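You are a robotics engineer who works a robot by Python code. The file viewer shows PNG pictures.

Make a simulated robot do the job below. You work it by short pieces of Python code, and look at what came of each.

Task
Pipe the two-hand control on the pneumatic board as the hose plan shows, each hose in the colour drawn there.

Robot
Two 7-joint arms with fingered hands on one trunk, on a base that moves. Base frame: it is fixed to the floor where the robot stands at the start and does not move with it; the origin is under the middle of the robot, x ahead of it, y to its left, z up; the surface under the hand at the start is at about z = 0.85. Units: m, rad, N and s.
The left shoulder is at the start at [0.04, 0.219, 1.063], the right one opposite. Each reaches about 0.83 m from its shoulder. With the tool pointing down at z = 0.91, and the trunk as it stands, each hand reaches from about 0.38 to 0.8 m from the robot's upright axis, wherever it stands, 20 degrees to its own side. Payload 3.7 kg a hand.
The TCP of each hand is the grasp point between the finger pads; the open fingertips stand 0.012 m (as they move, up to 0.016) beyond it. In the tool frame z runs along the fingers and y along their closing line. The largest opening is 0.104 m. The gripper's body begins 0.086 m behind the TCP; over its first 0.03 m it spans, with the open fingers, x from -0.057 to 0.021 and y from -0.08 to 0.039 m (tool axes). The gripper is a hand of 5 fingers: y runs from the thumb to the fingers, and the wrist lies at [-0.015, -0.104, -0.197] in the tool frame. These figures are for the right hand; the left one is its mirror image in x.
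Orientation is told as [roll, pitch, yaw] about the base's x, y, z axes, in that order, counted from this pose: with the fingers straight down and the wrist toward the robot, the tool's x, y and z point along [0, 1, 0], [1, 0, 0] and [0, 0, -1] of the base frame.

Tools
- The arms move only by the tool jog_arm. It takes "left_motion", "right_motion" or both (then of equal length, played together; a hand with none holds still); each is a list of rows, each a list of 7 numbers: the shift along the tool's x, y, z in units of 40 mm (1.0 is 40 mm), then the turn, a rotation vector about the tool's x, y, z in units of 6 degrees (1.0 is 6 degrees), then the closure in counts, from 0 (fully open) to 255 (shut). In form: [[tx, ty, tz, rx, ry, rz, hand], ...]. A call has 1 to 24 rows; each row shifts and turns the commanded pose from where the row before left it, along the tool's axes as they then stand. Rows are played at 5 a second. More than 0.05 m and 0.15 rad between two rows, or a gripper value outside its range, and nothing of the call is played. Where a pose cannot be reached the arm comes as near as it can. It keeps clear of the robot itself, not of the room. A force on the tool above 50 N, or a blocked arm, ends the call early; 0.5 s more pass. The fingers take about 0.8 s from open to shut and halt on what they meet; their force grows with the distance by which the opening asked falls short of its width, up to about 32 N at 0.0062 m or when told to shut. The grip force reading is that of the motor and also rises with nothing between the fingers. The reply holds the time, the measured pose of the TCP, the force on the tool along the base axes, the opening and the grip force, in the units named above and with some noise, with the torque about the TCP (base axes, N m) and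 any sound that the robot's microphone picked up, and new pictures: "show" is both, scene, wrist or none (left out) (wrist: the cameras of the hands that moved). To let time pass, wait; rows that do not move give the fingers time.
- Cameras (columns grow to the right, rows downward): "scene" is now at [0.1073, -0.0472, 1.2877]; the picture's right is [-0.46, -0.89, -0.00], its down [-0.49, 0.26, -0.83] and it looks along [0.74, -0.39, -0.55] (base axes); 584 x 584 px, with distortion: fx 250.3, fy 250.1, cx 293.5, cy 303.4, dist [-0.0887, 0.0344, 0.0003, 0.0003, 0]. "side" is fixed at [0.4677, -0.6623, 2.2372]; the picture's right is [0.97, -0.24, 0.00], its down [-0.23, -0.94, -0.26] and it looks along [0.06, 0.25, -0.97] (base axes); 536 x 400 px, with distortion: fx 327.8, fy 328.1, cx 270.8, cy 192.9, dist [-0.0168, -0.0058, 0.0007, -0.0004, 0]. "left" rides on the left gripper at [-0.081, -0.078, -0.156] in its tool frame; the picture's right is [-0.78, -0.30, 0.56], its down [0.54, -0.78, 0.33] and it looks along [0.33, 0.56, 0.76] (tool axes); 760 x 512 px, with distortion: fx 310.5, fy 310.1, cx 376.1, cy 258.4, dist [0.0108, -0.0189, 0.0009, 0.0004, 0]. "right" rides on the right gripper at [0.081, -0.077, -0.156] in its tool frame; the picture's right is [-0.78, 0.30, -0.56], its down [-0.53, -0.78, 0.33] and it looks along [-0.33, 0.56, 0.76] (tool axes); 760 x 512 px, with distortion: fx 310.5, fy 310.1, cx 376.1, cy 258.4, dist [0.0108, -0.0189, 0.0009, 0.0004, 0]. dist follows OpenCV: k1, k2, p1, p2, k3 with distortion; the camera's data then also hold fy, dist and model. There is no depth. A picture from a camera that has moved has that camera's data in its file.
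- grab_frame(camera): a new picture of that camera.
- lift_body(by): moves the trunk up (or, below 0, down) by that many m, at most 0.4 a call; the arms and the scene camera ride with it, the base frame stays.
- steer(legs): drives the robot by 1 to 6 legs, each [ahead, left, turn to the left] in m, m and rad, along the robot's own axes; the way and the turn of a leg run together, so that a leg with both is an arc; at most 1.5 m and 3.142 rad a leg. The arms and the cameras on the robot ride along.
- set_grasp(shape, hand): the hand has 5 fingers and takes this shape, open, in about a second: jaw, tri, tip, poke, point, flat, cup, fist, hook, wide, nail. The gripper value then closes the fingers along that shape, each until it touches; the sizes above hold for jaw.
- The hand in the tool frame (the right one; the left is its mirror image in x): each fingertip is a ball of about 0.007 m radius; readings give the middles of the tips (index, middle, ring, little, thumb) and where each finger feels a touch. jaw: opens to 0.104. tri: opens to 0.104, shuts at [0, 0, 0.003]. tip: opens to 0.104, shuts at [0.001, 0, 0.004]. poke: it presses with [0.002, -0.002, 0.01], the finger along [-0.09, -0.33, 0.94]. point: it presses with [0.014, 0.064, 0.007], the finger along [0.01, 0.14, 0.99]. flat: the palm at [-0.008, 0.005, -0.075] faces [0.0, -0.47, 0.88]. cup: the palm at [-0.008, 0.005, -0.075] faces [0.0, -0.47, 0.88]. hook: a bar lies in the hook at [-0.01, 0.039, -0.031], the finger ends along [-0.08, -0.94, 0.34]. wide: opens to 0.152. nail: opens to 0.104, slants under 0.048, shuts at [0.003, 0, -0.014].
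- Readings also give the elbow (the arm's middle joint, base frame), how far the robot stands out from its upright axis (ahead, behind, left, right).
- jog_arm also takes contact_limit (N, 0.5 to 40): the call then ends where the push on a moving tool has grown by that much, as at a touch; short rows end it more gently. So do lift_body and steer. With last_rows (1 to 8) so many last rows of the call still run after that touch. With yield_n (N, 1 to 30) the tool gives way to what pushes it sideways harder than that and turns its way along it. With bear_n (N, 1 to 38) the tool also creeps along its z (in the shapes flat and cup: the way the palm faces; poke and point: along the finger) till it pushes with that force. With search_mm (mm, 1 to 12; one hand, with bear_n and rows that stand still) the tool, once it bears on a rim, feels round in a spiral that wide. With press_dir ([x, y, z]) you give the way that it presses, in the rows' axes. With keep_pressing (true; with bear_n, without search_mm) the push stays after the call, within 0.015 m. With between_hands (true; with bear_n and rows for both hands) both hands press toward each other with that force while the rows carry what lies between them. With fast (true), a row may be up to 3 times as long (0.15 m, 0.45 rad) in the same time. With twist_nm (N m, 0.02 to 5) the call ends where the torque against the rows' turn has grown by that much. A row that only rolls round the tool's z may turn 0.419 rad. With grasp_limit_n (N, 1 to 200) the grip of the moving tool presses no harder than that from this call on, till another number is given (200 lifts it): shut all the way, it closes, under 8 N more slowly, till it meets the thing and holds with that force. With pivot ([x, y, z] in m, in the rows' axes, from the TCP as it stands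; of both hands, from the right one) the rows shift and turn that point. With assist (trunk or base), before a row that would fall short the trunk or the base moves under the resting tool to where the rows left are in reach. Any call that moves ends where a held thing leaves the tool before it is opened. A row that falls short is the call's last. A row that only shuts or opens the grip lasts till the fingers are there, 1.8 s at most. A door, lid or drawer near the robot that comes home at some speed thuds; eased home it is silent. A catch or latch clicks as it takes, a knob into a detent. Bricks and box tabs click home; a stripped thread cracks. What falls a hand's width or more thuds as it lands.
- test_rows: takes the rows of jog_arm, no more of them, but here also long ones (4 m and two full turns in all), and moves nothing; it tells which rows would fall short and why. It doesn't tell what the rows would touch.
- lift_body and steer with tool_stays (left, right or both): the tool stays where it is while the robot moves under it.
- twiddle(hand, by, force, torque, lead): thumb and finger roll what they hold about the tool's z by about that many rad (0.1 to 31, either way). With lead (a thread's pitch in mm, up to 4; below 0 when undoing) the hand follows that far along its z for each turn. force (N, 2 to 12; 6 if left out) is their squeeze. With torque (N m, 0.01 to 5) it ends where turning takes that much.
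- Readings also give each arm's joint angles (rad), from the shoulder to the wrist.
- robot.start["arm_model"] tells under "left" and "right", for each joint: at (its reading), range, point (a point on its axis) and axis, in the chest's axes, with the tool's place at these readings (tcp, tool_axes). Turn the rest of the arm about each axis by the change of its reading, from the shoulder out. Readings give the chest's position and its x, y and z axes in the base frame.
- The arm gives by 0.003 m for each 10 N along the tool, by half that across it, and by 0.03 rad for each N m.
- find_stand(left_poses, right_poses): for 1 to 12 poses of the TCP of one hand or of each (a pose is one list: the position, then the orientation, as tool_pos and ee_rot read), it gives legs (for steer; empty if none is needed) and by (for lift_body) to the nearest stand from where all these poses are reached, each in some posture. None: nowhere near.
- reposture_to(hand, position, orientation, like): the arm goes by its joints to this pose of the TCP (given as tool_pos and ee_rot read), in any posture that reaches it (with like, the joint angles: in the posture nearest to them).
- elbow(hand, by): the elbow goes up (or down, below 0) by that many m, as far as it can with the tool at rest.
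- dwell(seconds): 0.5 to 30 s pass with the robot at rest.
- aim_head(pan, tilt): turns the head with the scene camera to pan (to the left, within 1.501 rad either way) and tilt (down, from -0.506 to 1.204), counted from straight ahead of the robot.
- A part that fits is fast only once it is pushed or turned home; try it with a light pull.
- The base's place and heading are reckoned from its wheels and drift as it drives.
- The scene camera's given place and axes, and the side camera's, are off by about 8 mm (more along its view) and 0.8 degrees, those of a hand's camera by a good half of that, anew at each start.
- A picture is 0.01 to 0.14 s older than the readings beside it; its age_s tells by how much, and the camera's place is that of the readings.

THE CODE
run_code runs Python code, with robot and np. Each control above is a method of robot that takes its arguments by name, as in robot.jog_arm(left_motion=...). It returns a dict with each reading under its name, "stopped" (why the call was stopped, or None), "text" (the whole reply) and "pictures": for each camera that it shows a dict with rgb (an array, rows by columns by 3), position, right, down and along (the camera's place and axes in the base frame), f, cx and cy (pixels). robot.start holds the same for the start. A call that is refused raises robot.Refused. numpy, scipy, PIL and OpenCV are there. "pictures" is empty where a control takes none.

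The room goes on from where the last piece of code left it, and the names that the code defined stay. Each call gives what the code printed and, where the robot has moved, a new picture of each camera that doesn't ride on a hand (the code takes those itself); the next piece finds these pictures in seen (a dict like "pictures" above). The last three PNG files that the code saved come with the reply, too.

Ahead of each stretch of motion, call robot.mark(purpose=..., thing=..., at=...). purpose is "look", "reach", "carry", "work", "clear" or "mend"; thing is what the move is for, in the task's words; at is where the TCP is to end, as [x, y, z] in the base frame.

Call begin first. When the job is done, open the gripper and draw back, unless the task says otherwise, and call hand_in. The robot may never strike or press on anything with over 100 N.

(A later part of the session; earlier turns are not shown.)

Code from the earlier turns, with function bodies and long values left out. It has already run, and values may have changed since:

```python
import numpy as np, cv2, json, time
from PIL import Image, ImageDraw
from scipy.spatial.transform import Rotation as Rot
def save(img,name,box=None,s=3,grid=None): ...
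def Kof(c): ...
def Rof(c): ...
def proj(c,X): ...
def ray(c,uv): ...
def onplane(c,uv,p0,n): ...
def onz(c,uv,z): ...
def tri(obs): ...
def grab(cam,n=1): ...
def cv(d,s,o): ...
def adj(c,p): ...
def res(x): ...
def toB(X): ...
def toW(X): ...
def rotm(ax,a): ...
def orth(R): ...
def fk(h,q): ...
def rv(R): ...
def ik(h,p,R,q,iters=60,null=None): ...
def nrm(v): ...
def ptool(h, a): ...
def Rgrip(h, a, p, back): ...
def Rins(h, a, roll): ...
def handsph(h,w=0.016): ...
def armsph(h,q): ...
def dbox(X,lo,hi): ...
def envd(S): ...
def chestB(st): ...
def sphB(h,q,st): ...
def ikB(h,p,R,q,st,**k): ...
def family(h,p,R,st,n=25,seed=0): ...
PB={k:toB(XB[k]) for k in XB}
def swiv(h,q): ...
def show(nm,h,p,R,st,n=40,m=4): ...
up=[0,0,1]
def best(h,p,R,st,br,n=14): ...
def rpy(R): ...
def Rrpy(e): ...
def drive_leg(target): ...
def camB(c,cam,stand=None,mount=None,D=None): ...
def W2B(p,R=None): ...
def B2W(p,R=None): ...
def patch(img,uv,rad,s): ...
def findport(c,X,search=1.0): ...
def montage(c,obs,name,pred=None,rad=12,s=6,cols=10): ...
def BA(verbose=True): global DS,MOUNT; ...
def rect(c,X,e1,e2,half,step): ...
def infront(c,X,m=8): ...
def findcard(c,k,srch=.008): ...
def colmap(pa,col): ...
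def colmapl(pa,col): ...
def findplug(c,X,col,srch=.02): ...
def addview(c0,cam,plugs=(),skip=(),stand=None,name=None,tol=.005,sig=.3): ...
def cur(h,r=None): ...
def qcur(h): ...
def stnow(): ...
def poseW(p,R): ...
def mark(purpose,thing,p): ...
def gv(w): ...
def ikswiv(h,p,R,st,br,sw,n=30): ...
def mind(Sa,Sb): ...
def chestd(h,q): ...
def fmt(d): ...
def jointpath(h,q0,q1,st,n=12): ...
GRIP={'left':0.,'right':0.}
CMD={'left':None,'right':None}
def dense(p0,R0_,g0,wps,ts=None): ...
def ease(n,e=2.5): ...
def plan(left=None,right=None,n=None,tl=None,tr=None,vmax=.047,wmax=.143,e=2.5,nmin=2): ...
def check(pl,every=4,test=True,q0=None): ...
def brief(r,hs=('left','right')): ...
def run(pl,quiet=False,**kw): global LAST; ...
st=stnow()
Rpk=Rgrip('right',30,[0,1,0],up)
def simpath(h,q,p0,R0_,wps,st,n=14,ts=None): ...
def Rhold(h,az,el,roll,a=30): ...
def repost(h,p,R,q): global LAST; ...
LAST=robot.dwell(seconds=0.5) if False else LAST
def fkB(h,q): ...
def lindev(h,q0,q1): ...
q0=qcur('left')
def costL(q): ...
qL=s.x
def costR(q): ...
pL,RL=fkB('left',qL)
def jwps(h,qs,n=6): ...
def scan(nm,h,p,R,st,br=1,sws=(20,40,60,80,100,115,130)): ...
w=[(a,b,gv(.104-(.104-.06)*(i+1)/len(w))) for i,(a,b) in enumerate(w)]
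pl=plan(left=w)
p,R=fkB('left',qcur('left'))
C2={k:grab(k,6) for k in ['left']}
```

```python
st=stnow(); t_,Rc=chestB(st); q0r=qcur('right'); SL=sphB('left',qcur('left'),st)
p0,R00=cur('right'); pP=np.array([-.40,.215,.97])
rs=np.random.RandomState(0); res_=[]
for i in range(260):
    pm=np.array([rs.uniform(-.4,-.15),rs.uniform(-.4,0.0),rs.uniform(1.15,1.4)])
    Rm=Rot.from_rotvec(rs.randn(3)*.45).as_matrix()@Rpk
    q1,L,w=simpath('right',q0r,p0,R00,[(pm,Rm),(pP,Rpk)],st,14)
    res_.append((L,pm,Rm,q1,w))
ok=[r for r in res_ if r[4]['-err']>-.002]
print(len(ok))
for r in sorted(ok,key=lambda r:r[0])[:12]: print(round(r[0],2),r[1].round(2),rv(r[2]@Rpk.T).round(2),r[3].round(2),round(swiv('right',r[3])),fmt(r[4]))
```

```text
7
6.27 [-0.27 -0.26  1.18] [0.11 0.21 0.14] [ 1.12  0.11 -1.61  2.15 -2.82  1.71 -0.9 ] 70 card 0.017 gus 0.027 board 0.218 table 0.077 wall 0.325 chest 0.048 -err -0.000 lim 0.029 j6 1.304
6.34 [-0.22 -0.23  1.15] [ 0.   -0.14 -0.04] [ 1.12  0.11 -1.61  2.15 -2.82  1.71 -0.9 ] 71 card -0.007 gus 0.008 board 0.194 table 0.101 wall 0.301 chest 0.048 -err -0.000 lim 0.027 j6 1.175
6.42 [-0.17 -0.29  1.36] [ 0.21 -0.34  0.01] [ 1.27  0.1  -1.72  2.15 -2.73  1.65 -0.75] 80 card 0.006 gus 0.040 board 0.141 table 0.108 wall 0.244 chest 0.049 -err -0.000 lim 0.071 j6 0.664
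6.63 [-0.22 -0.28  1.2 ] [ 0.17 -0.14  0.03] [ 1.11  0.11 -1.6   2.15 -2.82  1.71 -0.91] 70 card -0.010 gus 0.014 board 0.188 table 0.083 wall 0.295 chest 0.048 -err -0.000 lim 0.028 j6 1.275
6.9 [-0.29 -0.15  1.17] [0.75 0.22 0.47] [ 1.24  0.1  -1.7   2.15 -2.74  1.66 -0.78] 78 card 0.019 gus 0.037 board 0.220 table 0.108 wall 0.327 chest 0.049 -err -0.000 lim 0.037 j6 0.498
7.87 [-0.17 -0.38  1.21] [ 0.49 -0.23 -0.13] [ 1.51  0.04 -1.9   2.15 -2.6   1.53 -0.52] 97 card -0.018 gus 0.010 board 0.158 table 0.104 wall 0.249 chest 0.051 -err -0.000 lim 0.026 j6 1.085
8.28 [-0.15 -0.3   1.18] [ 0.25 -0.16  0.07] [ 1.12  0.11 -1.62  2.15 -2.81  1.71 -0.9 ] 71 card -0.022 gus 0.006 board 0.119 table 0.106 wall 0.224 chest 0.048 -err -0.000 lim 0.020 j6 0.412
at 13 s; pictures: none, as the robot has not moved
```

```python
def optpath(h,q,p0,R0_,vias,end,st,cost_extra=None,iters=300,n=14,clear=.05,seed=0,sp=.03,sr=.15,verbose=True,So=None):
    rs=np.random.RandomState(seed)
    def mk(x): return [(np.array(v[0])+x[6*i:6*i+3]*sp,Rot.from_rotvec(x[6*i+3:6*i+6]*sr).as_matrix()@v[1]) for i,v in enumerate(vias)]+list(end)
    def cost(x):
        w_=mk(x); q1,L,w=simpath(h,q,p0,R0_,w_,st,n)
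        c=L+100*max(0,-w['-err']-.001)+60*max(0,clear-min(w['card'],w['board'],w['wall']))+10*max(0,.1-w['lim'])+30*max(0,.04-w['chest'])
        Ps=np.array([p0]+[a[0] for a in w_]); c+=2*np.linalg.norm(np.diff(Ps,axis=0),axis=1).sum()
        if cost_extra: c+=cost_extra(q1,w)
        return c,q1,w
    x=np.zeros(6*len(vias)); b=cost(x); sg=1
    for i in range(iters):
        y=x+rs.randn(len(x))*sg*(rs.rand(len(x))<.5); c=cost(y)
        if c[0]<b[0]: x,b=y,c; sg=min(sg*1.3,1.5)
        else: sg=max(sg*.97,.15)
    if verbose: print('cost %.2f'%b[0],b[1].round(2),'sw %.0f'%swiv(h,b[1]),fmt(b[2]),[w[0].round(2).tolist() for w in mk(x)])
    return mk(x),b
t0=time.time(); outs=[]
for r in sorted(ok,key=lambda r:r[0])[:3:2]:
    vias=[(r[1],r[2]),((r[1]+pP)/2+[0,0,.03],Rpk)]
    outs.append(optpath('right',q0r,p0,R00,vias,[(pP,Rpk)],st,lambda q,w:.03*max(0,95-swiv('right',q)),iters=400))
print(time.time()-t0)
```

```text
cost 7.76 [ 1.22  0.11 -1.69  2.15 -2.75  1.67 -0.8 ] sw 77 card 0.056 gus 0.052 board 0.259 table 0.108 wall 0.366 chest 0.049 -err -0.000 lim 0.102 j6 1.272 [[-0.33, -0.22, 1.09], [-0.34, -0.01, 1.05], [-0.4, 0.22, 0.97]]
cost 7.63 [ 1.21  0.11 -1.68  2.15 -2.76  1.67 -0.81] sw 76 card 0.052 gus 0.056 board 0.180 table 0.108 wall 0.286 chest 0.048 -err -0.000 lim 0.101 j6 1.189 [[-0.21, -0.29, 1.28], [-0.29, 0.02, 1.12], [-0.4, 0.22, 0.97]]
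91.11862707138062
at 13 s; pictures: none, as the robot has not moved
```

```python
w=outs[1][0]; w=[(w[0][0],w[0][1],gv(.08)),(w[1][0],w[1][1],gv(.05)),(PB['b1a']+[0,-.008,.075],Rpk,gv(.036))]
pl=plan(right=w); Q=check(pl,every=2)
pl2=plan(right=w+[(PB['b1a'],Rpk,gv(.036))],vmax=.09,wmax=.3); check(pl2,every=0)
print(robot.test_rows(right_motion=pl2['right']['rows'].tolist())['text'])
```

```text
rows 29
   2 r [-0.29 -0.27  1.48] [ 0.06  2.39  0.6   1.23 -0.87  1.63 -2.88] sw 95
   4 r [-0.26 -0.28  1.42] [ 0.1   2.2   0.5   1.42 -0.92  1.44 -2.66] sw 90
   6 r [-0.23 -0.29  1.37] [ 0.17  2.02  0.39  1.57 -1.02  1.28 -2.45] sw 85
   8 r [-0.21 -0.29  1.32] [ 0.27  1.84  0.26  1.69 -1.14  1.19 -2.26] sw 79
   10 r [-0.21 -0.29  1.27] [ 0.48  1.61  0.11  1.76 -1.31  1.28 -2.11] sw 67
   12 r [-0.22 -0.26  1.24] [ 0.49  1.47  0.11  1.84 -1.38  1.36 -1.97] sw 62
   14 r [-0.23 -0.19  1.21] [ 0.79  1.33 -0.21  1.96 -1.44  1.43 -1.8 ] sw 60
   16 r [-0.25 -0.11  1.18] [ 0.94  1.11 -0.39  2.05 -1.54  1.54 -1.61] sw 56
   18 r [-0.27 -0.03  1.15] [ 1.03  0.9  -0.56  2.11 -1.66  1.59 -1.47] sw 56
   20 r [-0.3   0.03  1.11] [ 1.04  0.73 -0.72  2.15 -1.82  1.59 -1.39] sw 56
   22 r [-0.32  0.09  1.07] [ 1.02  0.59 -0.89  2.2  -2.07  1.59 -1.3 ] sw 58
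   24 r [-0.34  0.14  1.03] [ 1.    0.43 -1.1   2.23 -2.39  1.6  -1.2 ] sw 59
   26 r [-0.37  0.19  0.98] [ 0.95  0.25 -1.34  2.17 -2.73  1.64 -1.12] sw 59
   28 r [-0.39  0.23  0.94] [ 1.14  0.09 -1.7   2.05 -2.83  1.6  -0.83] sw 74
   29 r [-0.4   0.24  0.93] [ 1.17  0.06 -1.75  2.03 -2.83  1.59 -0.79] sw 77
right card 0.053 gus 0.041 board 0.180 table 0.072 wall 0.286 other 0.086 chest 0.055 -err -0.000 lim 0.036
rows 17
right card 0.052 gus 0.063 board 0.180 table -0.003 wall 0.287 other 0.085 chest 0.055 -err -0.000 lim 0.020
['right hand would fall short: row 13, 14, 15, 16, 17 (row 13: joint 1, 2 at its end (1 is at the shoulder); short by 0.074 m and 0.157 rad; another posture of the arm reaches the last pose; with assist the robot looks for a place from which the rows are in reach)']
right hand would fall short: row 13, 14, 15, 16, 17 (row 13: joint 1, 2 at its end (1 is at the shoulder); short by 0.074 m and 0.157 rad; another posture of the arm reaches the last pose; with assist the robot looks for a place from which the rows are in reach)
right fingertips at the last pose, as now bent (base frame): [[0.536, 0.15, 0.858], [0.468, 0.142, 0.896], [0.458, 0.126, 0.895], [0.452, 0.114, 0.894], [0.426, 0.192, 0.858]]
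at 13 s; pictures: scene, side
```

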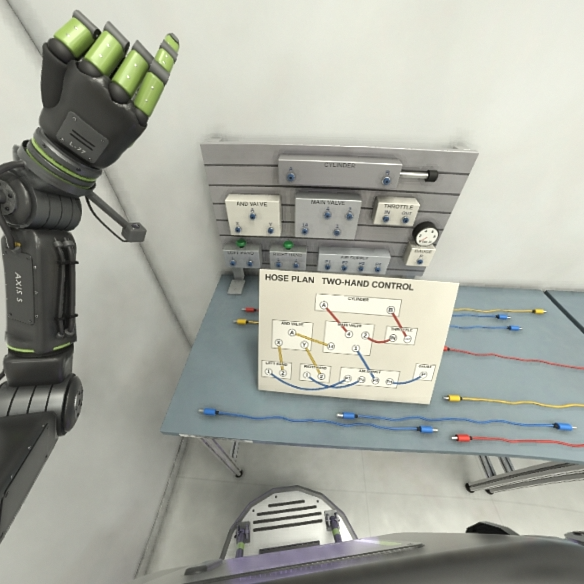

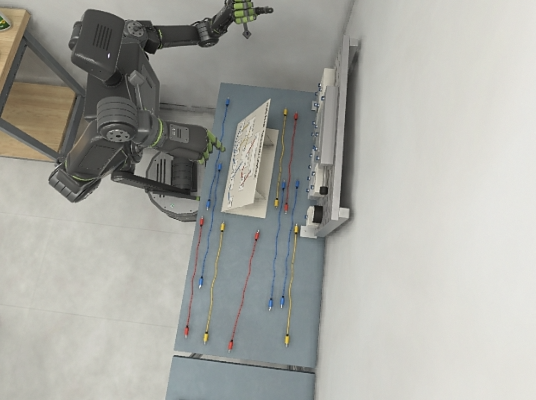

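```python
def solve_sw(h,p,R,q,sw):
    q,e=ikB(h,p,R,q,st)
    if e>1e-3: return None
    for i in range(80):
        pp,RR,P,A=fk(h,q); J=np.r_[np.cross(A,pp-P).T,A.T]; nv=np.linalg.svd(J)[2][-1]
        g=(swiv(h,q+nv*1e-3)-swiv(h,q))/1e-3; e=sw-swiv(h,q)
        if abs(e)<1: break
        q2,er=ikB(h,p,R,q+nv*np.clip(e/g,-.1,.1),st)
        if er>1e-3: break
        q=q2
    return q
for pV,sw in [([-.29,0.0,1.2],85),([-.31,0.08,1.18],90),([-.33,0.12,1.17],100),([-.28,-.05,1.22],75)]:
    q=solve_sw('right',pV,Rpk,np.array([1.4,.6,-1.2,2.1,-1.9,1.5,-1.]),sw)
    if q is None: print(pV,'none'); continue
    print(pV,q.round(2),swiv('right',q),lindev('right',q0r,q)); jointpath('right',q0r,q,st,6)
    q1,L,w=simpath('right',q,np.array(pV),Rpk,[(PB['b1a']+[0,-.008,.075],Rpk),(PB['b1a'],Rpk)],st); print(q1,swiv('right',q1),fmt(w))
```

```text
[-0.29, 0.0, 1.2] [ 1.83  0.99 -1.32  2.32 -1.81  1.35 -1.38] 84.56039816236205 (np.float64(0.24736649937514704), np.float64(0.0))
0.00 [-0.32 -0.26  1.51] card 0.385 gus 0.366 board 0.377 table 0.365 wall 0.383 other 0.32 chest 0.16
0.20 [-0.32 -0.39  1.42] card 0.338 gus 0.366 board 0.342 table 0.365 wall 0.396 other 0.32 chest 0.21
0.40 [-0.29 -0.4   1.3 ] card 0.229 gus 0.363 board 0.278 table 0.365 wall 0.365 other 0.32 chest 0.23
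0.60 [-0.24 -0.3   1.23] card 0.105 gus 0.252 board 0.207 table 0.353 wall 0.314 other 0.32 chest 0.24
0.80 [-0.23 -0.14  1.21] card 0.085 gus 0.228 board 0.197 table 0.326 wall 0.304 other 0.32 chest 0.23
1.00 [-0.29 -0.    1.2 ] card 0.112 gus 0.224 board 0.256 table 0.338 wall 0.363 other 0.21 chest 0.14
[ 1.364 -0.105 -2.149  1.859 -2.784  1.355 -0.381] 101.75778395772784 card 0.052 gus 0.093 board 0.265 table -0.003 wall 0.365 chest 0.057 -err -0.000 lim 0.078 j6 1.355
[-0.31, 0.08, 1.18] [ 1.79  0.68 -1.35  2.3  -1.96  1.45 -1.13] 89.14478327158584 (np.float64(0.2756937878891628), np.float64(0.0))
0.00 [-0.32 -0.26  1.51] card 0.385 gus 0.366 board 0.377 table 0.365 wall 0.383 other 0.32 chest 0.16
0.20 [-0.32 -0.4   1.4 ] card 0.320 gus 0.366 board 0.328 table 0.365 wall 0.388 other 0.32 chest 0.21
0.40 [-0.27 -0.39  1.27] card 0.187 gus 0.325 board 0.252 table 0.365 wall 0.344 other 0.32 chest 0.24
0.60 [-0.22 -0.25  1.19] card 0.061 gus 0.205 board 0.180 table 0.315 wall 0.287 other 0.32 chest 0.23
0.80 [-0.22 -0.07  1.18] card 0.060 gus 0.214 board 0.186 table 0.313 wall 0.293 other 0.26 chest 0.21
1.00 [-0.31  0.08  1.18] card 0.113 gus 0.199 board 0.276 table 0.318 wall 0.383 other 0.15 chest 0.12
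[ 1.33  -0.084 -2.12   1.859 -2.804  1.369 -0.422] 98.8355682668095 card 0.052 gus 0.093 board 0.265 table -0.003 wall 0.365 chest 0.057 -err -0.000 lim 0.058 j6 1.369
[-0.33, 0.12, 1.17] [ 1.93  0.53 -1.51  2.28 -1.98  1.39 -0.94] 99.39142953465485 (np.float64(0.2827341258373376), np.float64(0.0))
0.00 [-0.32 -0.26  1.51] card 0.385 gus 0.366 board 0.377 table 0.365 wall 0.383 other 0.32 chest 0.16
0.20 [-0.31 -0.4   1.4 ] card 0.315 gus 0.366 board 0.324 table 0.365 wall 0.385 other 0.32 chest 0.21
0.40 [-0.26 -0.38  1.25] card 0.166 gus 0.309 board 0.236 table 0.365 wall 0.330 other 0.32 chest 0.24
0.60 [-0.2  -0.21  1.19] card 0.054 gus 0.200 board 0.163 table 0.305 wall 0.270 other 0.32 chest 0.23
0.80 [-0.23 -0.01  1.19] card 0.065 gus 0.213 board 0.190 table 0.324 wall 0.297 other 0.21 chest 0.20
1.00 [-0.33  0.12  1.17] card 0.124 gus 0.194 board 0.296 table 0.308 wall 0.403 other 0.14 chest 0.10
[ 1.341 -0.091 -2.13   1.859 -2.798  1.364 -0.408] 99.78929345673707 card 0.052 gus 0.093 board 0.269 table -0.003 wall 0.365 chest 0.058 -err -0.000 lim 0.065 j6 1.364
[-0.28, -0.05, 1.22] [ 1.7   1.12 -1.09  2.28 -1.7   1.4  -1.59] 74.965393125822 (np.float64(0.22737977454308042), np.float64(0.0))
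0.00 [-0.32 -0.26  1.51] card 0.385 gus 0.366 board 0.377 table 0.365 wall 0.383 other 0.32 chest 0.16
0.20 [-0.33 -0.37  1.44] card 0.345 gus 0.366 board 0.349 table 0.365 wall 0.400 other 0.32 chest 0.20
0.40 [-0.3  -0.4   1.33] card 0.254 gus 0.366 board 0.294 table 0.365 wall 0.378 other 0.32 chest 0.23
0.60 [-0.26 -0.32  1.25] card 0.141 gus 0.284 board 0.228 table 0.365 wall 0.335 other 0.32 chest 0.24
0.80 [-0.24 -0.19  1.22] card 0.104 gus 0.241 board 0.208 table 0.328 wall 0.315 other 0.32 chest 0.23
1.00 [-0.28 -0.05  1.22] card 0.123 gus 0.257 board 0.246 table 0.345 wall 0.353 other 0.25 chest 0.17
[ 1.294 -0.063 -2.088  1.859 -2.826  1.383 -0.466] 95.70136500051963 card 0.052 gus 0.093 board 0.264 table -0.003 wall 0.365 chest 0.056 -err -0.000 lim 0.036 j6 1.383
at 13 s; pictures: none, as the robot has not moved
```

```python
def trows(pl): return robot.test_rows(**{h+'_motion':pl[h]['rows'].tolist() for h in pl})['text'].split('\n')[0][:200]
for qm in ([1.7,1.12,-1.09,2.28,-1.7,1.4,-1.59],[1.0,1.1,-.5,2.2,-1.6,1.5,-1.6],[.7,1.0,-.2,2.1,-1.5,1.6,-1.7],[.9,1.3,-.3,1.9,-1.4,1.4,-1.9]):
    qm=np.array(qm); w=jwps('right',[q0r,qm],4)+[([-.35,.15,1.07],Rpk),(PB['b1a']+[0,-.008,.075],Rpk),(PB['b1a'],Rpk)]
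    pl2=plan(right=w,n=24,vmax=.2,wmax=.5,e=.5); print(qm,[a[0].round(2).tolist() for a in w[:4]]); Q=check(pl2,every=0,test=False); print(Q['right'],trows(pl2))
```

```text
[ 1.7   1.12 -1.09  2.28 -1.7   1.4  -1.59] [[-0.32, -0.39, 1.41], [-0.28, -0.37, 1.28], [-0.24, -0.22, 1.23], [-0.28, -0.05, 1.22]]
rows 24
right card 0.052 gus 0.076 board 0.209 table -0.003 wall 0.316 other 0.087 chest 0.055 -err -0.000 lim 0.067
[ 1.345 -0.093 -2.133  1.859 -2.796  1.363 -0.404] every row is in reach
[ 1.   1.1 -0.5  2.2 -1.6  1.5 -1.6] [[-0.31, -0.36, 1.4], [-0.28, -0.35, 1.27], [-0.26, -0.24, 1.19], [-0.28, -0.07, 1.16]]
rows 24
right card 0.052 gus 0.074 board 0.212 table -0.003 wall 0.319 other 0.087 chest 0.056 -err -0.000 lim 0.032
[ 1.288 -0.059 -2.082  1.859 -2.83   1.386 -0.473] every row is in reach
[ 0.7  1.  -0.2  2.1 -1.5  1.6 -1.7] [[-0.3, -0.35, 1.4], [-0.28, -0.34, 1.27], [-0.27, -0.24, 1.17], [-0.29, -0.09, 1.14]]
rows 24
right card 0.052 gus 0.077 board 0.213 table -0.003 wall 0.320 other 0.088 chest 0.056 -err -0.000 lim 0.027
[ 1.28  -0.055 -2.075  1.859 -2.835  1.389 -0.483] every row is in reach
[ 0.9  1.3 -0.3  1.9 -1.4  1.4 -1.9] [[-0.31, -0.35, 1.44], [-0.28, -0.37, 1.34], [-0.24, -0.31, 1.26], [-0.22, -0.18, 1.22]]
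rows 24
right card 0.055 gus 0.049 board 0.183 table 0.154 wall 0.290 other 0.176 chest 0.096 -err -0.261 lim 0.022
[-0.955  2.543  0.632  2.457 -2.803  0.622 -0.339] right hand would fall short: row 18, 19, 20, 21, 22, 23, 24 (row 18: joint 1, 2 at its end (1 is at the shoulder); short by 0.027 m and 0.035 rad; another posture of the arm reaches the last pose; wit
at 13 s; pictures: scene, side
```

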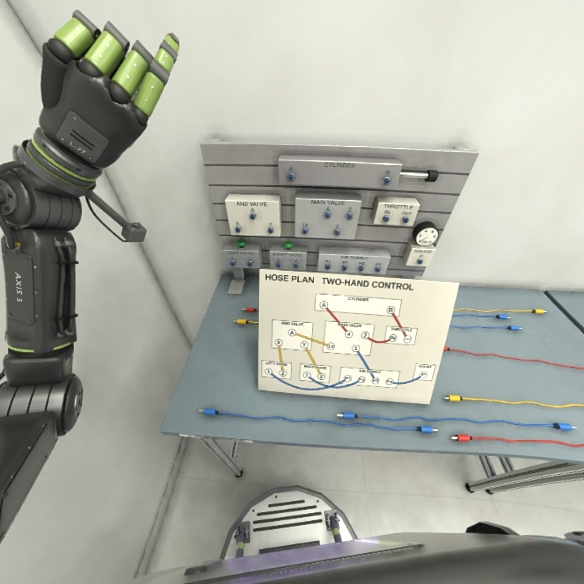

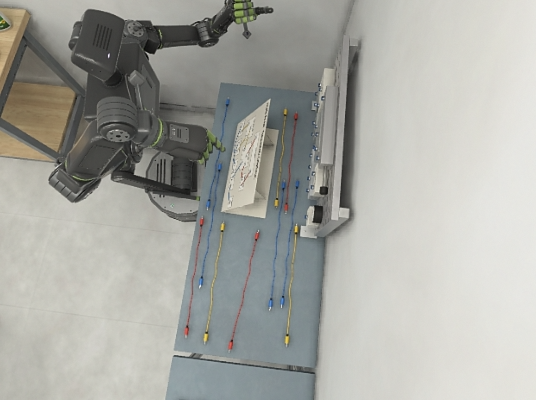

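```python
qm=np.array([1.0,1.1,-.5,2.2,-1.6,1.5,-1.6]); w=jwps('right',[q0r,qm],4); w=[(a,b,gv(.104-.017*(i+1))) for i,(a,b) in enumerate(w)]
pl=plan(right=w); print(len(pl['right']['rows']))
mark('reach','blue hose',PB['b1a']); run(pl)
c=grab('right',6); v=addview(c,'right',['b1a','b2a'],name='b.png',tol=.01); print(list(v['obs']))
save(c['rgb'],'a.png',None,1.5)
pl=plan(right=[([-.35,.15,1.07],Rpk),(PB['b1a']+[0,-.008,.06],Rpk,gv(.034))]); Q=check(pl,every=2)
```

```text
17
  ! right joints allow a turn about the tool's z of: [5.934, -0.698]
r p [-284.7  -72.6 1163.4] F [0.5 0.2 0.4] T [-0.01 -0.04  0.04] w 0.0341 gf 0 q [-0.28  2.09  0.43  2.2  -1.12  0.69 -1.78] sw 113 dev [-0.3  1.3  1.9] 0.3deg
['M1', 'M14', 'AA', 'AX', 'AY', 'L1', 'L2', 'R1', 'R2', 'P1', 'P2', 'P3', 'P4', 'GP', 'cA', 'cAA', 'cX', 'cY', 'cL1', 'b1a', 'b2a']
rows 13
   2 r [-0.29 -0.03  1.16] [-0.33  2.28  0.45  2.27 -1.24  0.51 -1.57] sw 124
   4 r [-0.31  0.05  1.13] [-0.55  2.51  0.73  2.36 -1.88  0.58 -0.81] sw 131
   6 r [-0.34  0.11  1.1 ] [-0.88  2.52  1.05  2.41 -2.14  0.9  -0.7 ] sw 120
   8 r [-0.36  0.16  1.06] [-0.88  2.52  0.98  2.46 -2.28  0.84 -0.64] sw 121
   10 r [-0.38  0.21  0.99] [-0.88  2.52  0.87  2.49 -2.42  0.75 -0.55] sw 124
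   12 r [-0.39  0.23  0.93] [-0.88  2.52  0.85  2.49 -2.38  0.79 -0.57] sw 124
   13 r [-0.4   0.24  0.92] [-0.88  2.52  0.83  2.49 -2.4   0.79 -0.56] sw 125
right card 0.071 gus 0.088 board 0.237 table 0.200 wall 0.344 other 0.175 chest 0.096 -err -0.234 lim 0.020
['right hand would fall short: row 6, 7, 8, 9, 10, 11, 12, 13 (row 6: joint 1, 2 at its end (1 is at the shoulder); short by 0.01 m and 0.017 rad; another posture of the arm reaches the last pose; with assist the robot looks for a place from which the rows are in reach)']
at 18 s; pictures: scene, side, b.png, a.png
```

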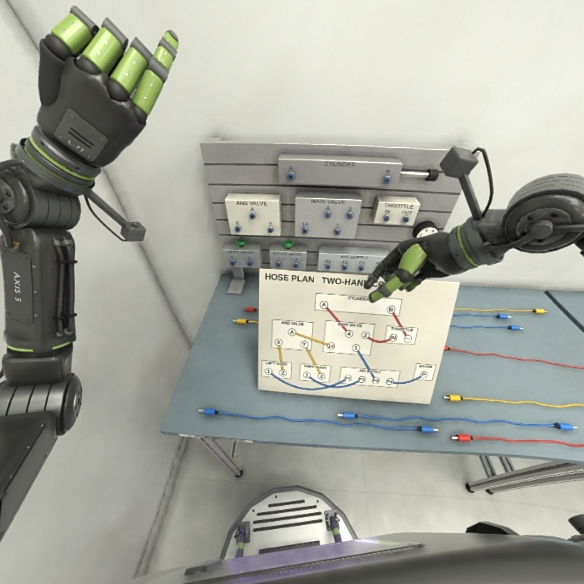

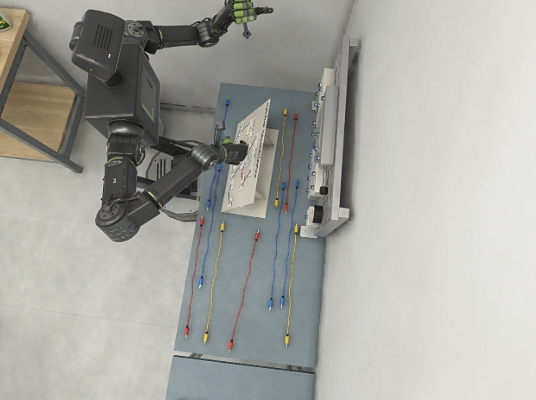

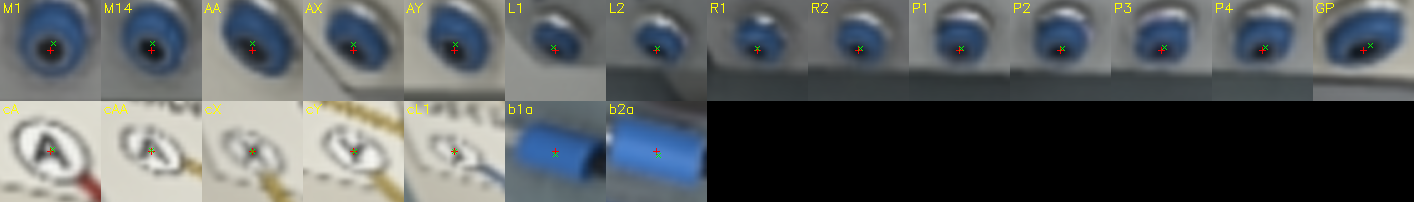

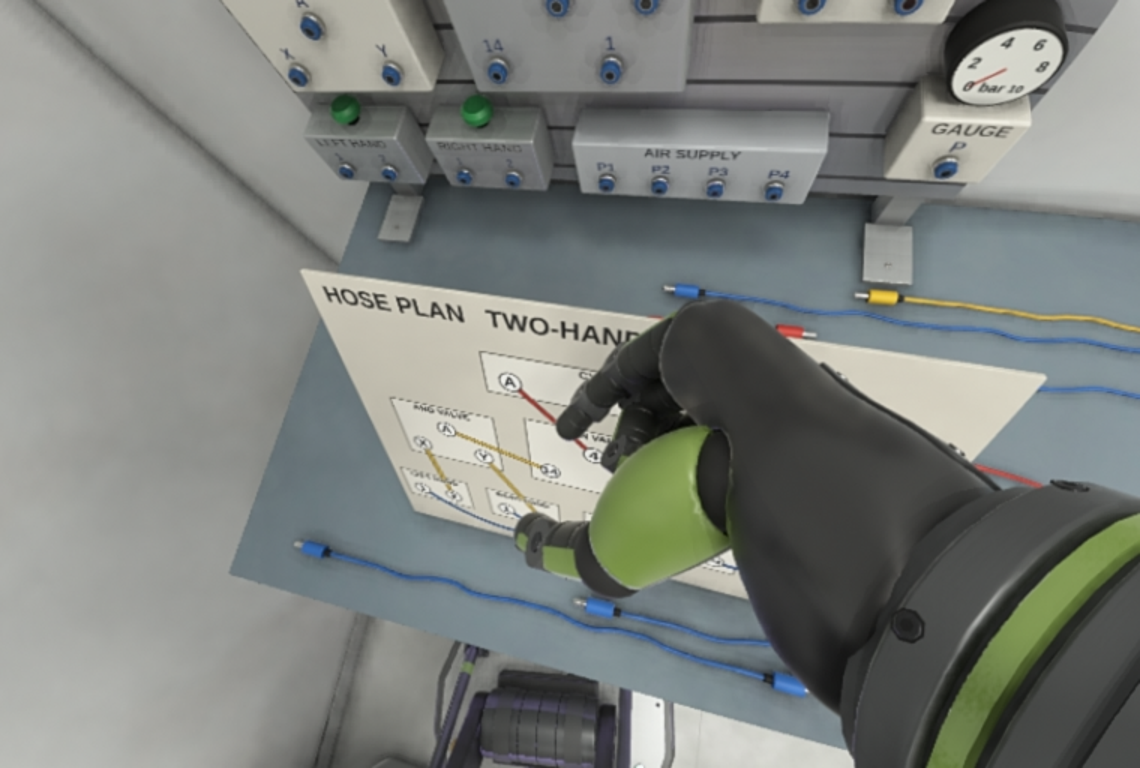

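```python
BA()
q0r=qcur('right'); opts=[]
for pV,Rv,sw in [([-.31,0.04,1.19],Rpk,85),([-.30,0.0,1.2],Rhold('right',90,15,0),80),([-.31,0.06,1.2],Rhold('right',90,20,0),85),([-.30,-.02,1.19],Rhold('right',90,15,0),65)]:
    q=solve_sw('right',pV,Rv,np.array([1.4,.6,-1.2,2.1,-1.9,1.5,-1.]),sw)
    if q is None: print(pV,'none'); continue
    print(pV,q.round(2),swiv('right',q),lindev('right',q0r,q)); jointpath('right',q0r,q,st,6); opts.append((pV,Rv,q))
```

```text
left [-0.2  2.2  0.4 -4.9 -3.8  2.8]
right [-0.6  0.4 -2.6 -0.3  8.4 -1. ]
scene [  0.2  -7.3  -1.3  -2.7  -1.3 -10.6]
side [ 1.5 -6.1 -2.7 -6.4 12.6  9.4]
stands [[0.0, 0.0, 0.0], [-0.6, -0.8, 0.7]]
rms [('side', 0.19), ('left', 0.06), ('right', 0.16), ('scene', 0.07), ('left', 0.08), ('right', 0.1), ('scene', 0.1), ('right', 0.1)]
[-0.31, 0.04, 1.19] [ 1.77  0.82 -1.27  2.35 -1.89  1.45 -1.23] 84.99079255694404 (np.float64(0.07078350204110967), np.float64(0.006746446625292668))
0.00 [-0.29 -0.07  1.17] card 0.074 gus 0.190 board 0.236 table 0.297 wall 0.343 other 0.30 chest 0.21
0.20 [-0.28 -0.14  1.17] card 0.075 gus 0.179 board 0.240 table 0.299 wall 0.347 other 0.32 chest 0.23
0.40 [-0.28 -0.13  1.16] card 0.069 gus 0.163 board 0.243 table 0.283 wall 0.350 other 0.32 chest 0.23
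0.60 [-0.28 -0.08  1.16] card 0.071 gus 0.173 board 0.242 table 0.282 wall 0.349 other 0.32 chest 0.20
0.80 [-0.3  -0.01  1.17] card 0.088 gus 0.198 board 0.254 table 0.300 wall 0.361 other 0.25 chest 0.16
1.00 [-0.31  0.04  1.19] card 0.118 gus 0.210 board 0.276 table 0.328 wall 0.383 other 0.19 chest 0.11
[-0.3, 0.0, 1.2] [ 1.61  1.15 -1.17  2.43 -1.9   1.12 -1.29] 79.64230027393695 (np.float64(0.06904005324514233), np.float64(0.0))
0.00 [-0.29 -0.07  1.17] card 0.074 gus 0.190 board 0.236 table 0.297 wall 0.343 other 0.30 chest 0.21
0.20 [-0.28 -0.13  1.18] card 0.077 gus 0.185 board 0.240 table 0.305 wall 0.347 other 0.32 chest 0.22
0.40 [-0.28 -0.14  1.17] card 0.075 gus 0.178 board 0.243 table 0.298 wall 0.350 other 0.32 chest 0.22
0.60 [-0.28 -0.11  1.17] card 0.075 gus 0.180 board 0.244 table 0.297 wall 0.351 other 0.32 chest 0.20
0.80 [-0.29 -0.05  1.19] card 0.084 gus 0.210 board 0.251 table 0.309 wall 0.358 other 0.32 chest 0.17
1.00 [-0.3 -0.   1.2] card 0.107 gus 0.224 board 0.266 table 0.335 wall 0.373 other 0.26 chest 0.13
[-0.31, 0.06, 1.2] [ 1.66  0.96 -1.3   2.44 -2.11  1.13 -1.01] 84.06630466993748 (np.float64(0.06746769359503996), np.float64(0.0034377905937510445))
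0.00 [-0.29 -0.07  1.17] card 0.074 gus 0.190 board 0.236 table 0.297 wall 0.343 other 0.30 chest 0.21
0.20 [-0.27 -0.13  1.17] card 0.071 gus 0.177 board 0.238 table 0.297 wall 0.345 other 0.32 chest 0.22
0.40 [-0.27 -0.13  1.16] card 0.064 gus 0.164 board 0.237 table 0.284 wall 0.344 other 0.32 chest 0.22
0.60 [-0.27 -0.08  1.17] card 0.064 gus 0.174 board 0.237 table 0.283 wall 0.344 other 0.32 chest 0.19
0.80 [-0.29 -0.    1.18] card 0.080 gus 0.207 board 0.250 table 0.295 wall 0.357 other 0.28 chest 0.15
1.00 [-0.31  0.06  1.2 ] card 0.112 gus 0.217 board 0.276 table 0.332 wall 0.383 other 0.21 chest 0.11
[-0.3, -0.02, 1.19] [ 1.09  1.09 -0.62  2.45 -1.92  1.3  -1.44] 64.94031953012197 (np.float64(0.06180882362170967), np.float64(0.005798703221953083))
0.00 [-0.29 -0.07  1.17] card 0.074 gus 0.190 board 0.236 table 0.297 wall 0.343 other 0.30 chest 0.21
0.20 [-0.28 -0.12  1.17] card 0.077 gus 0.181 board 0.243 table 0.300 wall 0.350 other 0.32 chest 0.22
0.40 [-0.29 -0.13  1.16] card 0.077 gus 0.173 board 0.250 table 0.293 wall 0.357 other 0.32 chest 0.21
0.60 [-0.29 -0.12  1.16] card 0.076 gus 0.171 board 0.252 table 0.290 wall 0.359 other 0.32 chest 0.20
0.80 [-0.29 -0.07  1.17] card 0.080 gus 0.192 board 0.255 table 0.276 wall 0.362 other 0.32 chest 0.17
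1.00 [-0.3  -0.02  1.19] card 0.100 gus 0.220 board 0.266 table 0.266 wall 0.373 other 0.28 chest 0.14
at 18 s; pictures: none, as the robot has not moved
```

```python
pV,Rv,q=opts[0]
mark('reach','blue hose',PB['b1a']); repost('right',pV,Rv,q)
c=grab('right',6); v=addview(c,'right',['b1a','b2a'],name='b.png',tol=.01); print(list(v['obs']))
pl=plan(right=[([-.37,.17,1.04],Rpk),(PB['b1a']+[0,-.008,.06],Rpk,gv(.034))]); Q=check(pl,every=2)
```

```text
r p [-309.4   40.1 1190. ] F [0.6 1.3 0.2] T [ 0.03 -0.03 -0.02] w 0.0341 gf 0 q [ 1.74  0.81 -1.23  2.36 -1.9   1.48 -1.22] sw 84 dev [0.6 0.1 0. ] 0.2deg
['CA', 'CB', 'M4', 'M2', 'M1', 'M14', 'AA', 'AX', 'AY', 'TI', 'TO', 'L1', 'L2', 'R1', 'R2', 'GP', 'cX', 'cL1', 'cP4', 'b1a', 'b2a']
rows 10
   2 r [-0.32  0.07  1.16] [ 1.7   0.71 -1.3   2.4  -2.02  1.5  -1.1 ] sw 86
   4 r [-0.35  0.13  1.1 ] [ 1.6   0.47 -1.47  2.39 -2.28  1.57 -0.88] sw 88
   6 r [-0.37  0.18  1.03] [ 1.47  0.26 -1.65  2.29 -2.52  1.6  -0.75] sw 88
   8 r [-0.39  0.22  0.96] [ 1.33  0.09 -1.81  2.11 -2.72  1.57 -0.68] sw 86
   10 r [-0.4   0.24  0.92] [ 1.26  0.03 -1.88  2.   -2.8   1.53 -0.65] sw 85
right card 0.070 gus 0.079 board 0.265 table 0.056 wall 0.371 other 0.088 chest 0.054 -err -0.000 lim 0.064
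['every row is in reach']
at 22 s; pictures: scene, side, b.png
```

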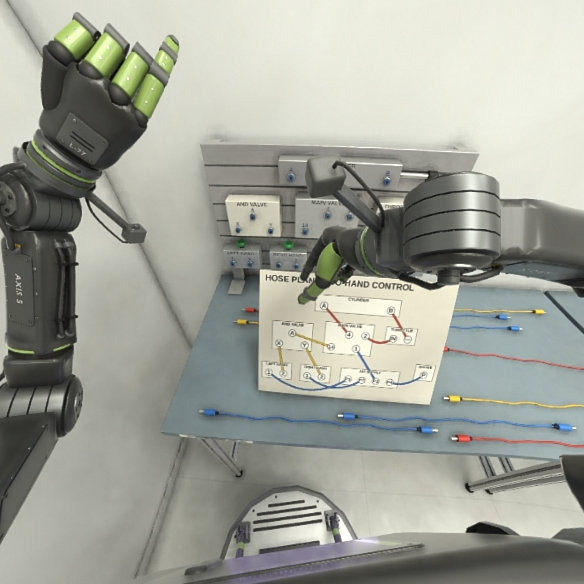

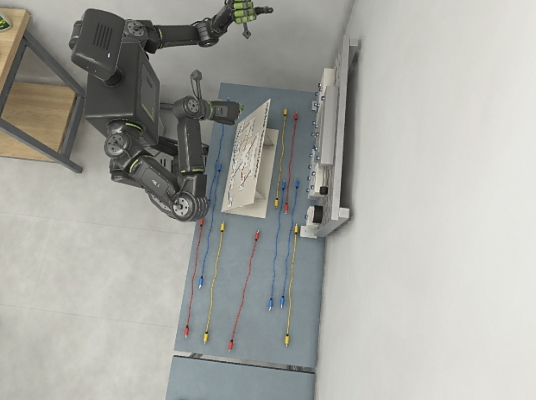

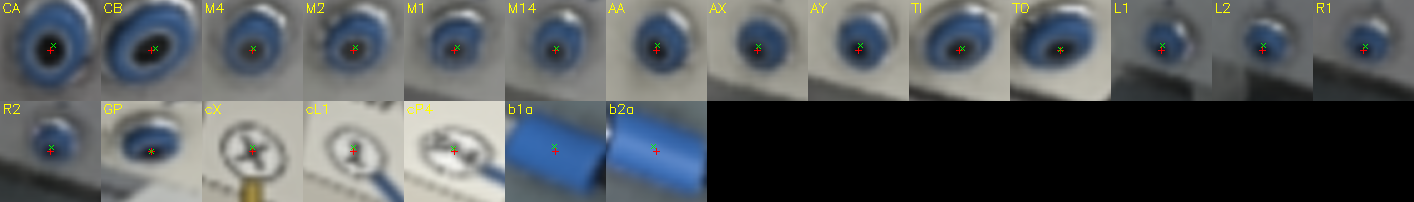

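```python
run(pl)
c=grab('right',6); v=addview(c,'right',['b1a'],name='b.png',tol=.01); print(list(v['obs']))
BA(); print(PB['b1a'])
cb=camB(c,'right'); uv=proj(cb,PB['b1a'])[0]; print(uv, toB(onz(c,v['obs']['b1a'],.858)),onz(cb,v['obs']['b1a'],PB['b1a'][2]))
save(c['rgb'],'a.png',(280,220,480,420),6,10); cpre=c
```

```text
! right joints allow a turn about the tool's z of: [3.84, -0.175]
r p [-397.5  236.3  917.8] F [-0.2 -0.1 -0.2] T [-0.02  0.02  0.01] w 0.0333 gf 0 q [ 1.26  0.02 -1.87  2.01 -2.79  1.54 -0.65] sw 85 dev [-0.4 -1.4 -0.2] 0.2deg
['R1', 'R2', 'cAA', 'cX', 'cY']
left [-0.3  2.1  0.8 -5.1 -3.6  2.4]
right [-0.6  0.1 -2.3  0.1  8.4 -1.3]
scene [  0.   -7.   -1.   -2.4  -1.4 -11.1]
side [ 1.8 -6.5 -2.8 -6.7 12.7  8.9]
stands [[0.0, 0.0, 0.0], [-0.5, -0.7, 0.6]]
rms [('side', 0.18), ('left', 0.07), ('right', 0.16), ('scene', 0.08), ('left', 0.09), ('right', 0.1), ('scene', 0.1), ('right', 0.11), ('right', 0.1), ('right', 0.03)]
[-0.397  0.246  0.858]
Traceback (most recent call last):
  File "code36", line 5, in <module>
    cb=camB(c,'right'); uv=proj(cb,PB['b1a'])[0]; print(uv, toB(onz(c,v['obs']['b1a'],.858)),onz(cb,v['obs']['b1a'],PB['b1a'][2]))
                                                                      ~~~~~~~~^^^^^^^
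KeyError: 'b1a'
at 25 s; pictures: scene, side, b.png
```

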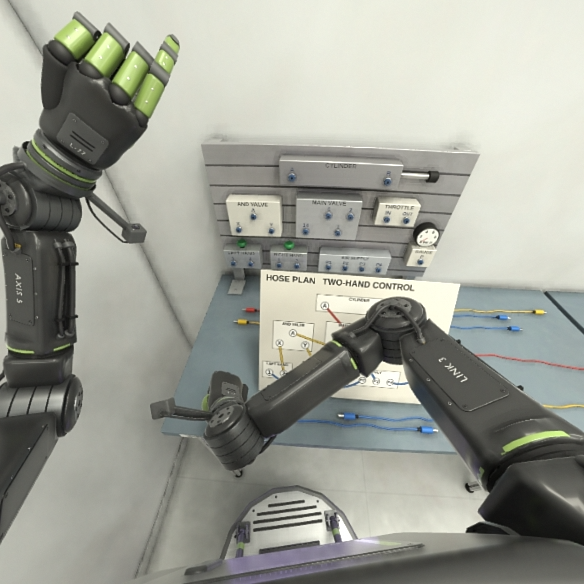

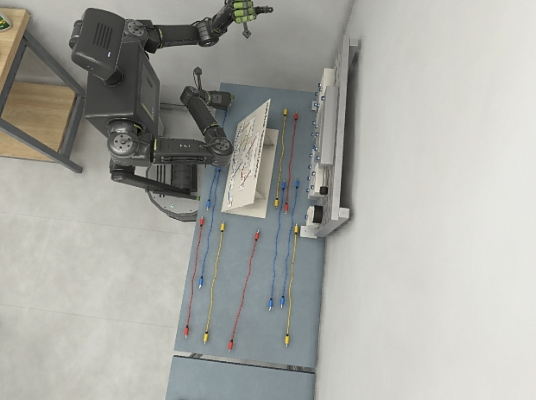

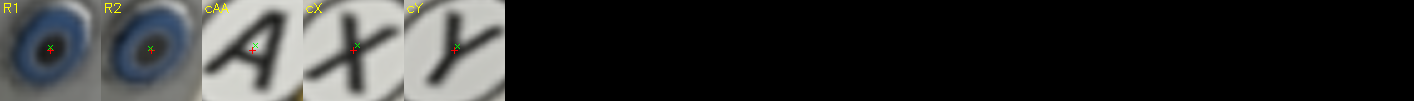

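```python
def drawplug(d,c,X,p,box,s,col=(255,255,0)):
    p=nrm(p); e1=nrm(np.cross(p,[.1,.2,1])); e2=np.cross(p,e1); a=np.linspace(0,2*np.pi,25)
    for t0,t1,r in ((-.013,.013,.007),(.013,.027,.004),(-.021,-.013,.0045)):
        pts=np.vstack([proj(c,X+t*p+r*(np.outer(np.cos(a),e1)+np.outer(np.sin(a),e2))) for t in (t0,t1)])
        hl=cv2.convexHull(((pts+.5-box[:2])*s).astype(np.float32))[:,0]; d.line([tuple(x) for x in np.r_[hl,hl[:1]]],fill=col)
def view(c,name,plugs=(),pts=(),box=None,s=2,gain=1):
    box=np.array(box if box is not None else (0,0,c['rgb'].shape[1],c['rgb'].shape[0]))
    im=save(255*(np.clip(c['rgb'],0,255)/255)**(1/gain),None,tuple(int(b) for b in box),s,20 if s<5 else 10); d=ImageDraw.Draw(im)
    for X,p in plugs: drawplug(d,c,np.array(X),p,box,s)
    for X in pts:
        u,v=(proj(c,X)[0]+.5-box[:2])*s; d.ellipse([u-2,v-2,u+2,v+2],fill=(255,0,255))
    if name: im.save(name)
    return im
def tips(h,r=None):
    r=r or LAST; p,R=cur(h,r); return p+np.array(r[h+'_fingertips'])@R.T
cpre=c; cb=camB(c,'right')
view(cb,'a.png',[(PB['b1a'],[0,1,0])],tips('right'),(240,180,520,440),4)
view(cb,'b.png',[(PB['b1a'],[0,1,0])],tips('right'),None,1.5)
print(LAST['right_fingertips'])
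```

```text
[[0.0007, 0.0241, 0.004], [-0.0101, -0.0032, -0.0471], [-0.0241, -0.0072, -0.0547], [-0.0357, -0.0081, -0.061], [-0.0003, -0.0253, 0.0042]]
at 25 s; pictures: a.png, b.png
```

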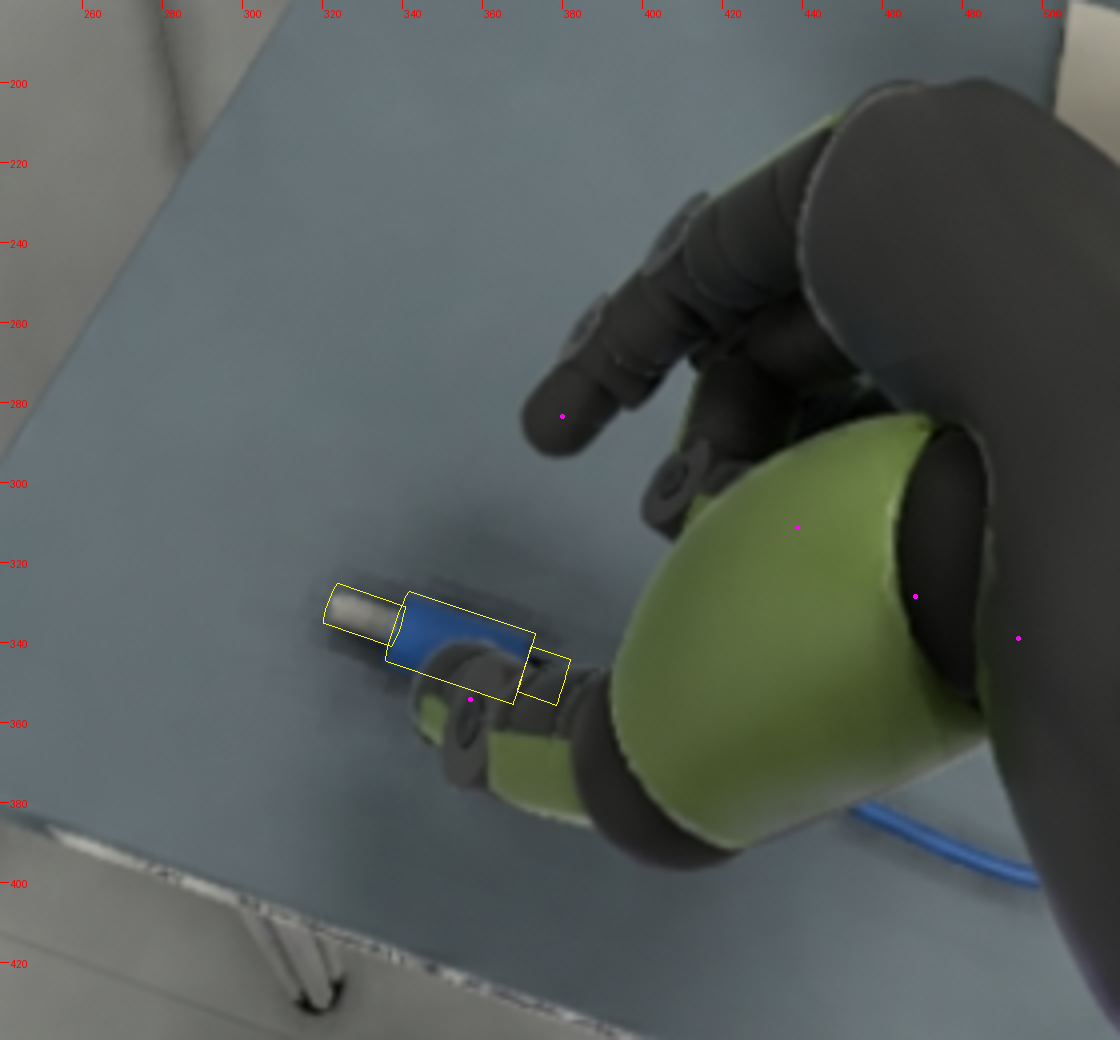

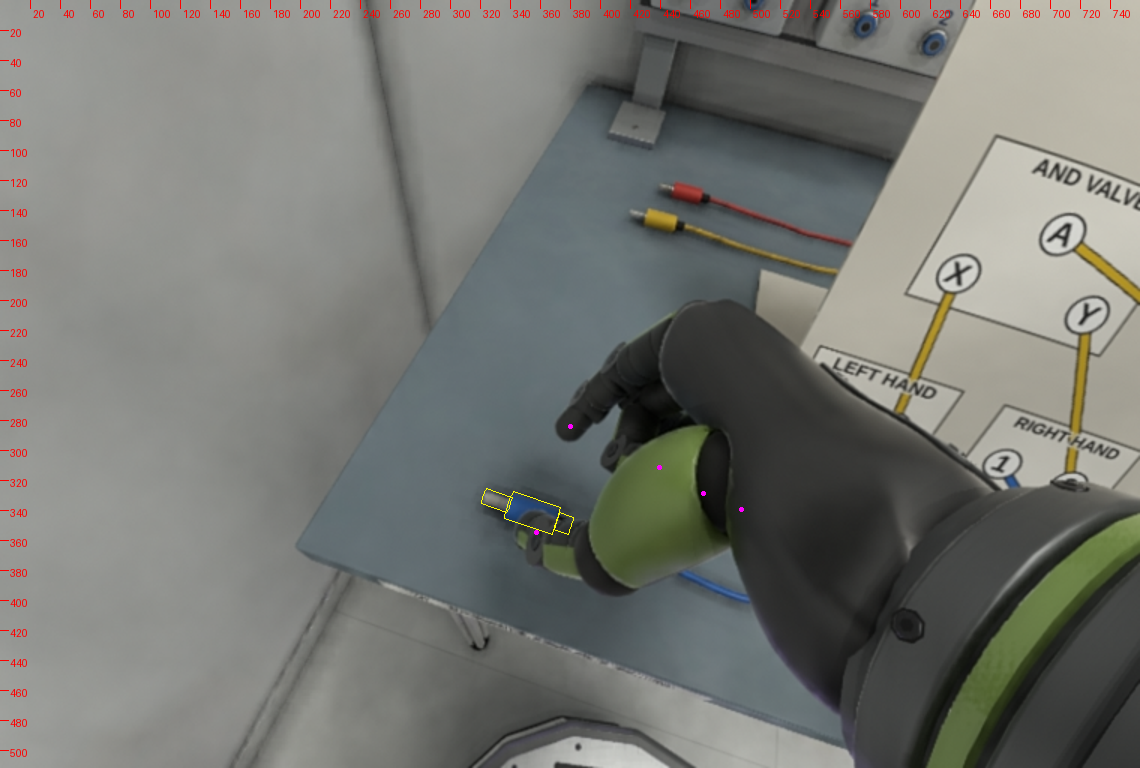

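```python
PIN=np.array([0,0,.004])
def tcp_for(X,R): return np.array(X)-R@PIN
def lin(h,d,n,g=None):
    p,R=CMD[h] if CMD[h] is not None else cur(h); t=np.linspace(0,1,n+1); P_=p+np.outer(t,d)
    rows=np.zeros((n,7)); rows[:,:3]=R.T@np.array(d)/n/.04; rows[:,6]=GRIP[h] if g is None else g
    return {h:dict(P=P_,R=np.array([R]*(n+1)),rows=rows)}
pg=tcp_for(PB['b1a']+[0,-.001,0],Rpk)
pl=plan(right=[(pg+[0,0,.005],Rpk,gv(.028))],n=5); check(pl,0); run(pl)
run(lin('right',[0,0,-.008],8),contact_limit=2.5)
print('pinch centre',cur('right')[0]+cur('right')[1]@PIN, tips('right')[[0,4]])
print(LAST['text'])
c=grab('right',3); view(camB(c,'right'),'a.png',[(PB['b1a'],[0,1,0])],tips('right'),(280,220,480,420),5)
```

```text
rows 5
right card 0.053 gus 0.094 board 0.289 table 0.004 wall 0.366 other 0.089 chest 0.055 -err -0.000 lim 0.028
['every row is in reach']
  ! right joints allow a turn about the tool's z of: [3.665, -0.175]
r p [-398.4  242.1  865.9] F [ 1.2  0.3 -0.3] T [ 0.   -0.01 -0.01] w 0.0275 gf 0 q [ 1.23 -0.02 -2.01  1.89 -2.86  1.44 -0.56] sw 89 dev [-1.5 -0.8 -0.1] 0.1deg
STOPPED stopped in row 6 (right hand): the force on the tool changed by as much as was asked; the commanded pose now lies on the row's line, as far along as the tool got
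  ! right joints allow a turn about the tool's z of: [4.014, -0.175]
  ! stopped in row 6 (right hand): the force on the tool changed by as much as was asked; the commanded pose now lies on the row's line, as far along as the tool got
r p [-396.   243.   863.1] F [-0.1  0.1  0.8] T [ 0.    0.02 -0.03] w 0.0279 gf 0 q [ 1.23 -0.02 -2.02  1.87 -2.86  1.42 -0.55] sw 90 dev [0.9 0.1 5.1] 0.2deg
pinch centre [-0.396  0.245  0.86 ] [[-0.375  0.245  0.86 ]
 [-0.419  0.245  0.86 ]]
t: 28.6
left_tool_pos: [0.6402, 0.0865, 1.4418]
left_ee_rot: [2.134, -0.358, -2.572]
left_contact_force: [-0.2, 0.1, 0.4]
left_torque: [0.0, -0.01, 0.02]
left_grip_width: 0.059
left_gripper_force: 0.1
left_shape: tip
left_fingertips: [[-0.0004, 0.0369, 0.0041], [0.0095, -0.0038, -0.0467], [0.0251, -0.0073, -0.0553], [0.0364, -0.0073, -0.0627], [-0.0006, -0.0382, 0.0023]]
left_joint angles: [0.958, 0.443, -0.229, 1.787, -0.901, 0.625, 0.798]
left_elbow: [0.4623, 0.3738, 1.0849]
right_tool_pos: [0.4846, 0.1678, 0.8631]
right_ee_rot: [0.52, 0.0, -0.369]
right_contact_force: [-0.1, 0.1, 0.8]
right_torque: [0.01, 0.02, -0.03]
right_grip_width: 0.0279
right_gripper_force: 0.1
right_shape: tip
right_fingertips: [[-0.0002, 0.0213, 0.0037], [-0.0101, -0.0032, -0.0471], [-0.025, -0.0069, -0.0566], [-0.0367, -0.0084, -0.0623], [0.0, -0.0225, 0.0032]]
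right_touch: [-, -, -, -, [-0.0054, -0.0236, 0.0119]]
right_joint angles: [1.232, -0.024, -2.019, 1.874, -2.861, 1.424, -0.552]
right_elbow: [0.4059, -0.1694, 1.1208]
right joints allow a turn about the tool's z of: [4.014, -0.175]
trunk travel left (down, up): [-0.47, 0.001]
robot x, y, heading: [0.1134, 0.0813, -0.19]
stands out: [0.558, 0.288, 0.423, 0.278]
chest position: [0.116, 0.0845, 1.2334]
chest axes: [[0.9819, -0.1893, -0.0027], [0.1893, 0.9819, -0.0013], [0.0029, 0.0008, 1.0]]
head pan, tilt: [-0.12, 0.799]
stopped in row 6 (right hand): the force on the tool changed by as much as was asked; the commanded pose now lies on the row's line, as far along as the tool got
at 29 s; pictures: scene, side, a.png
```

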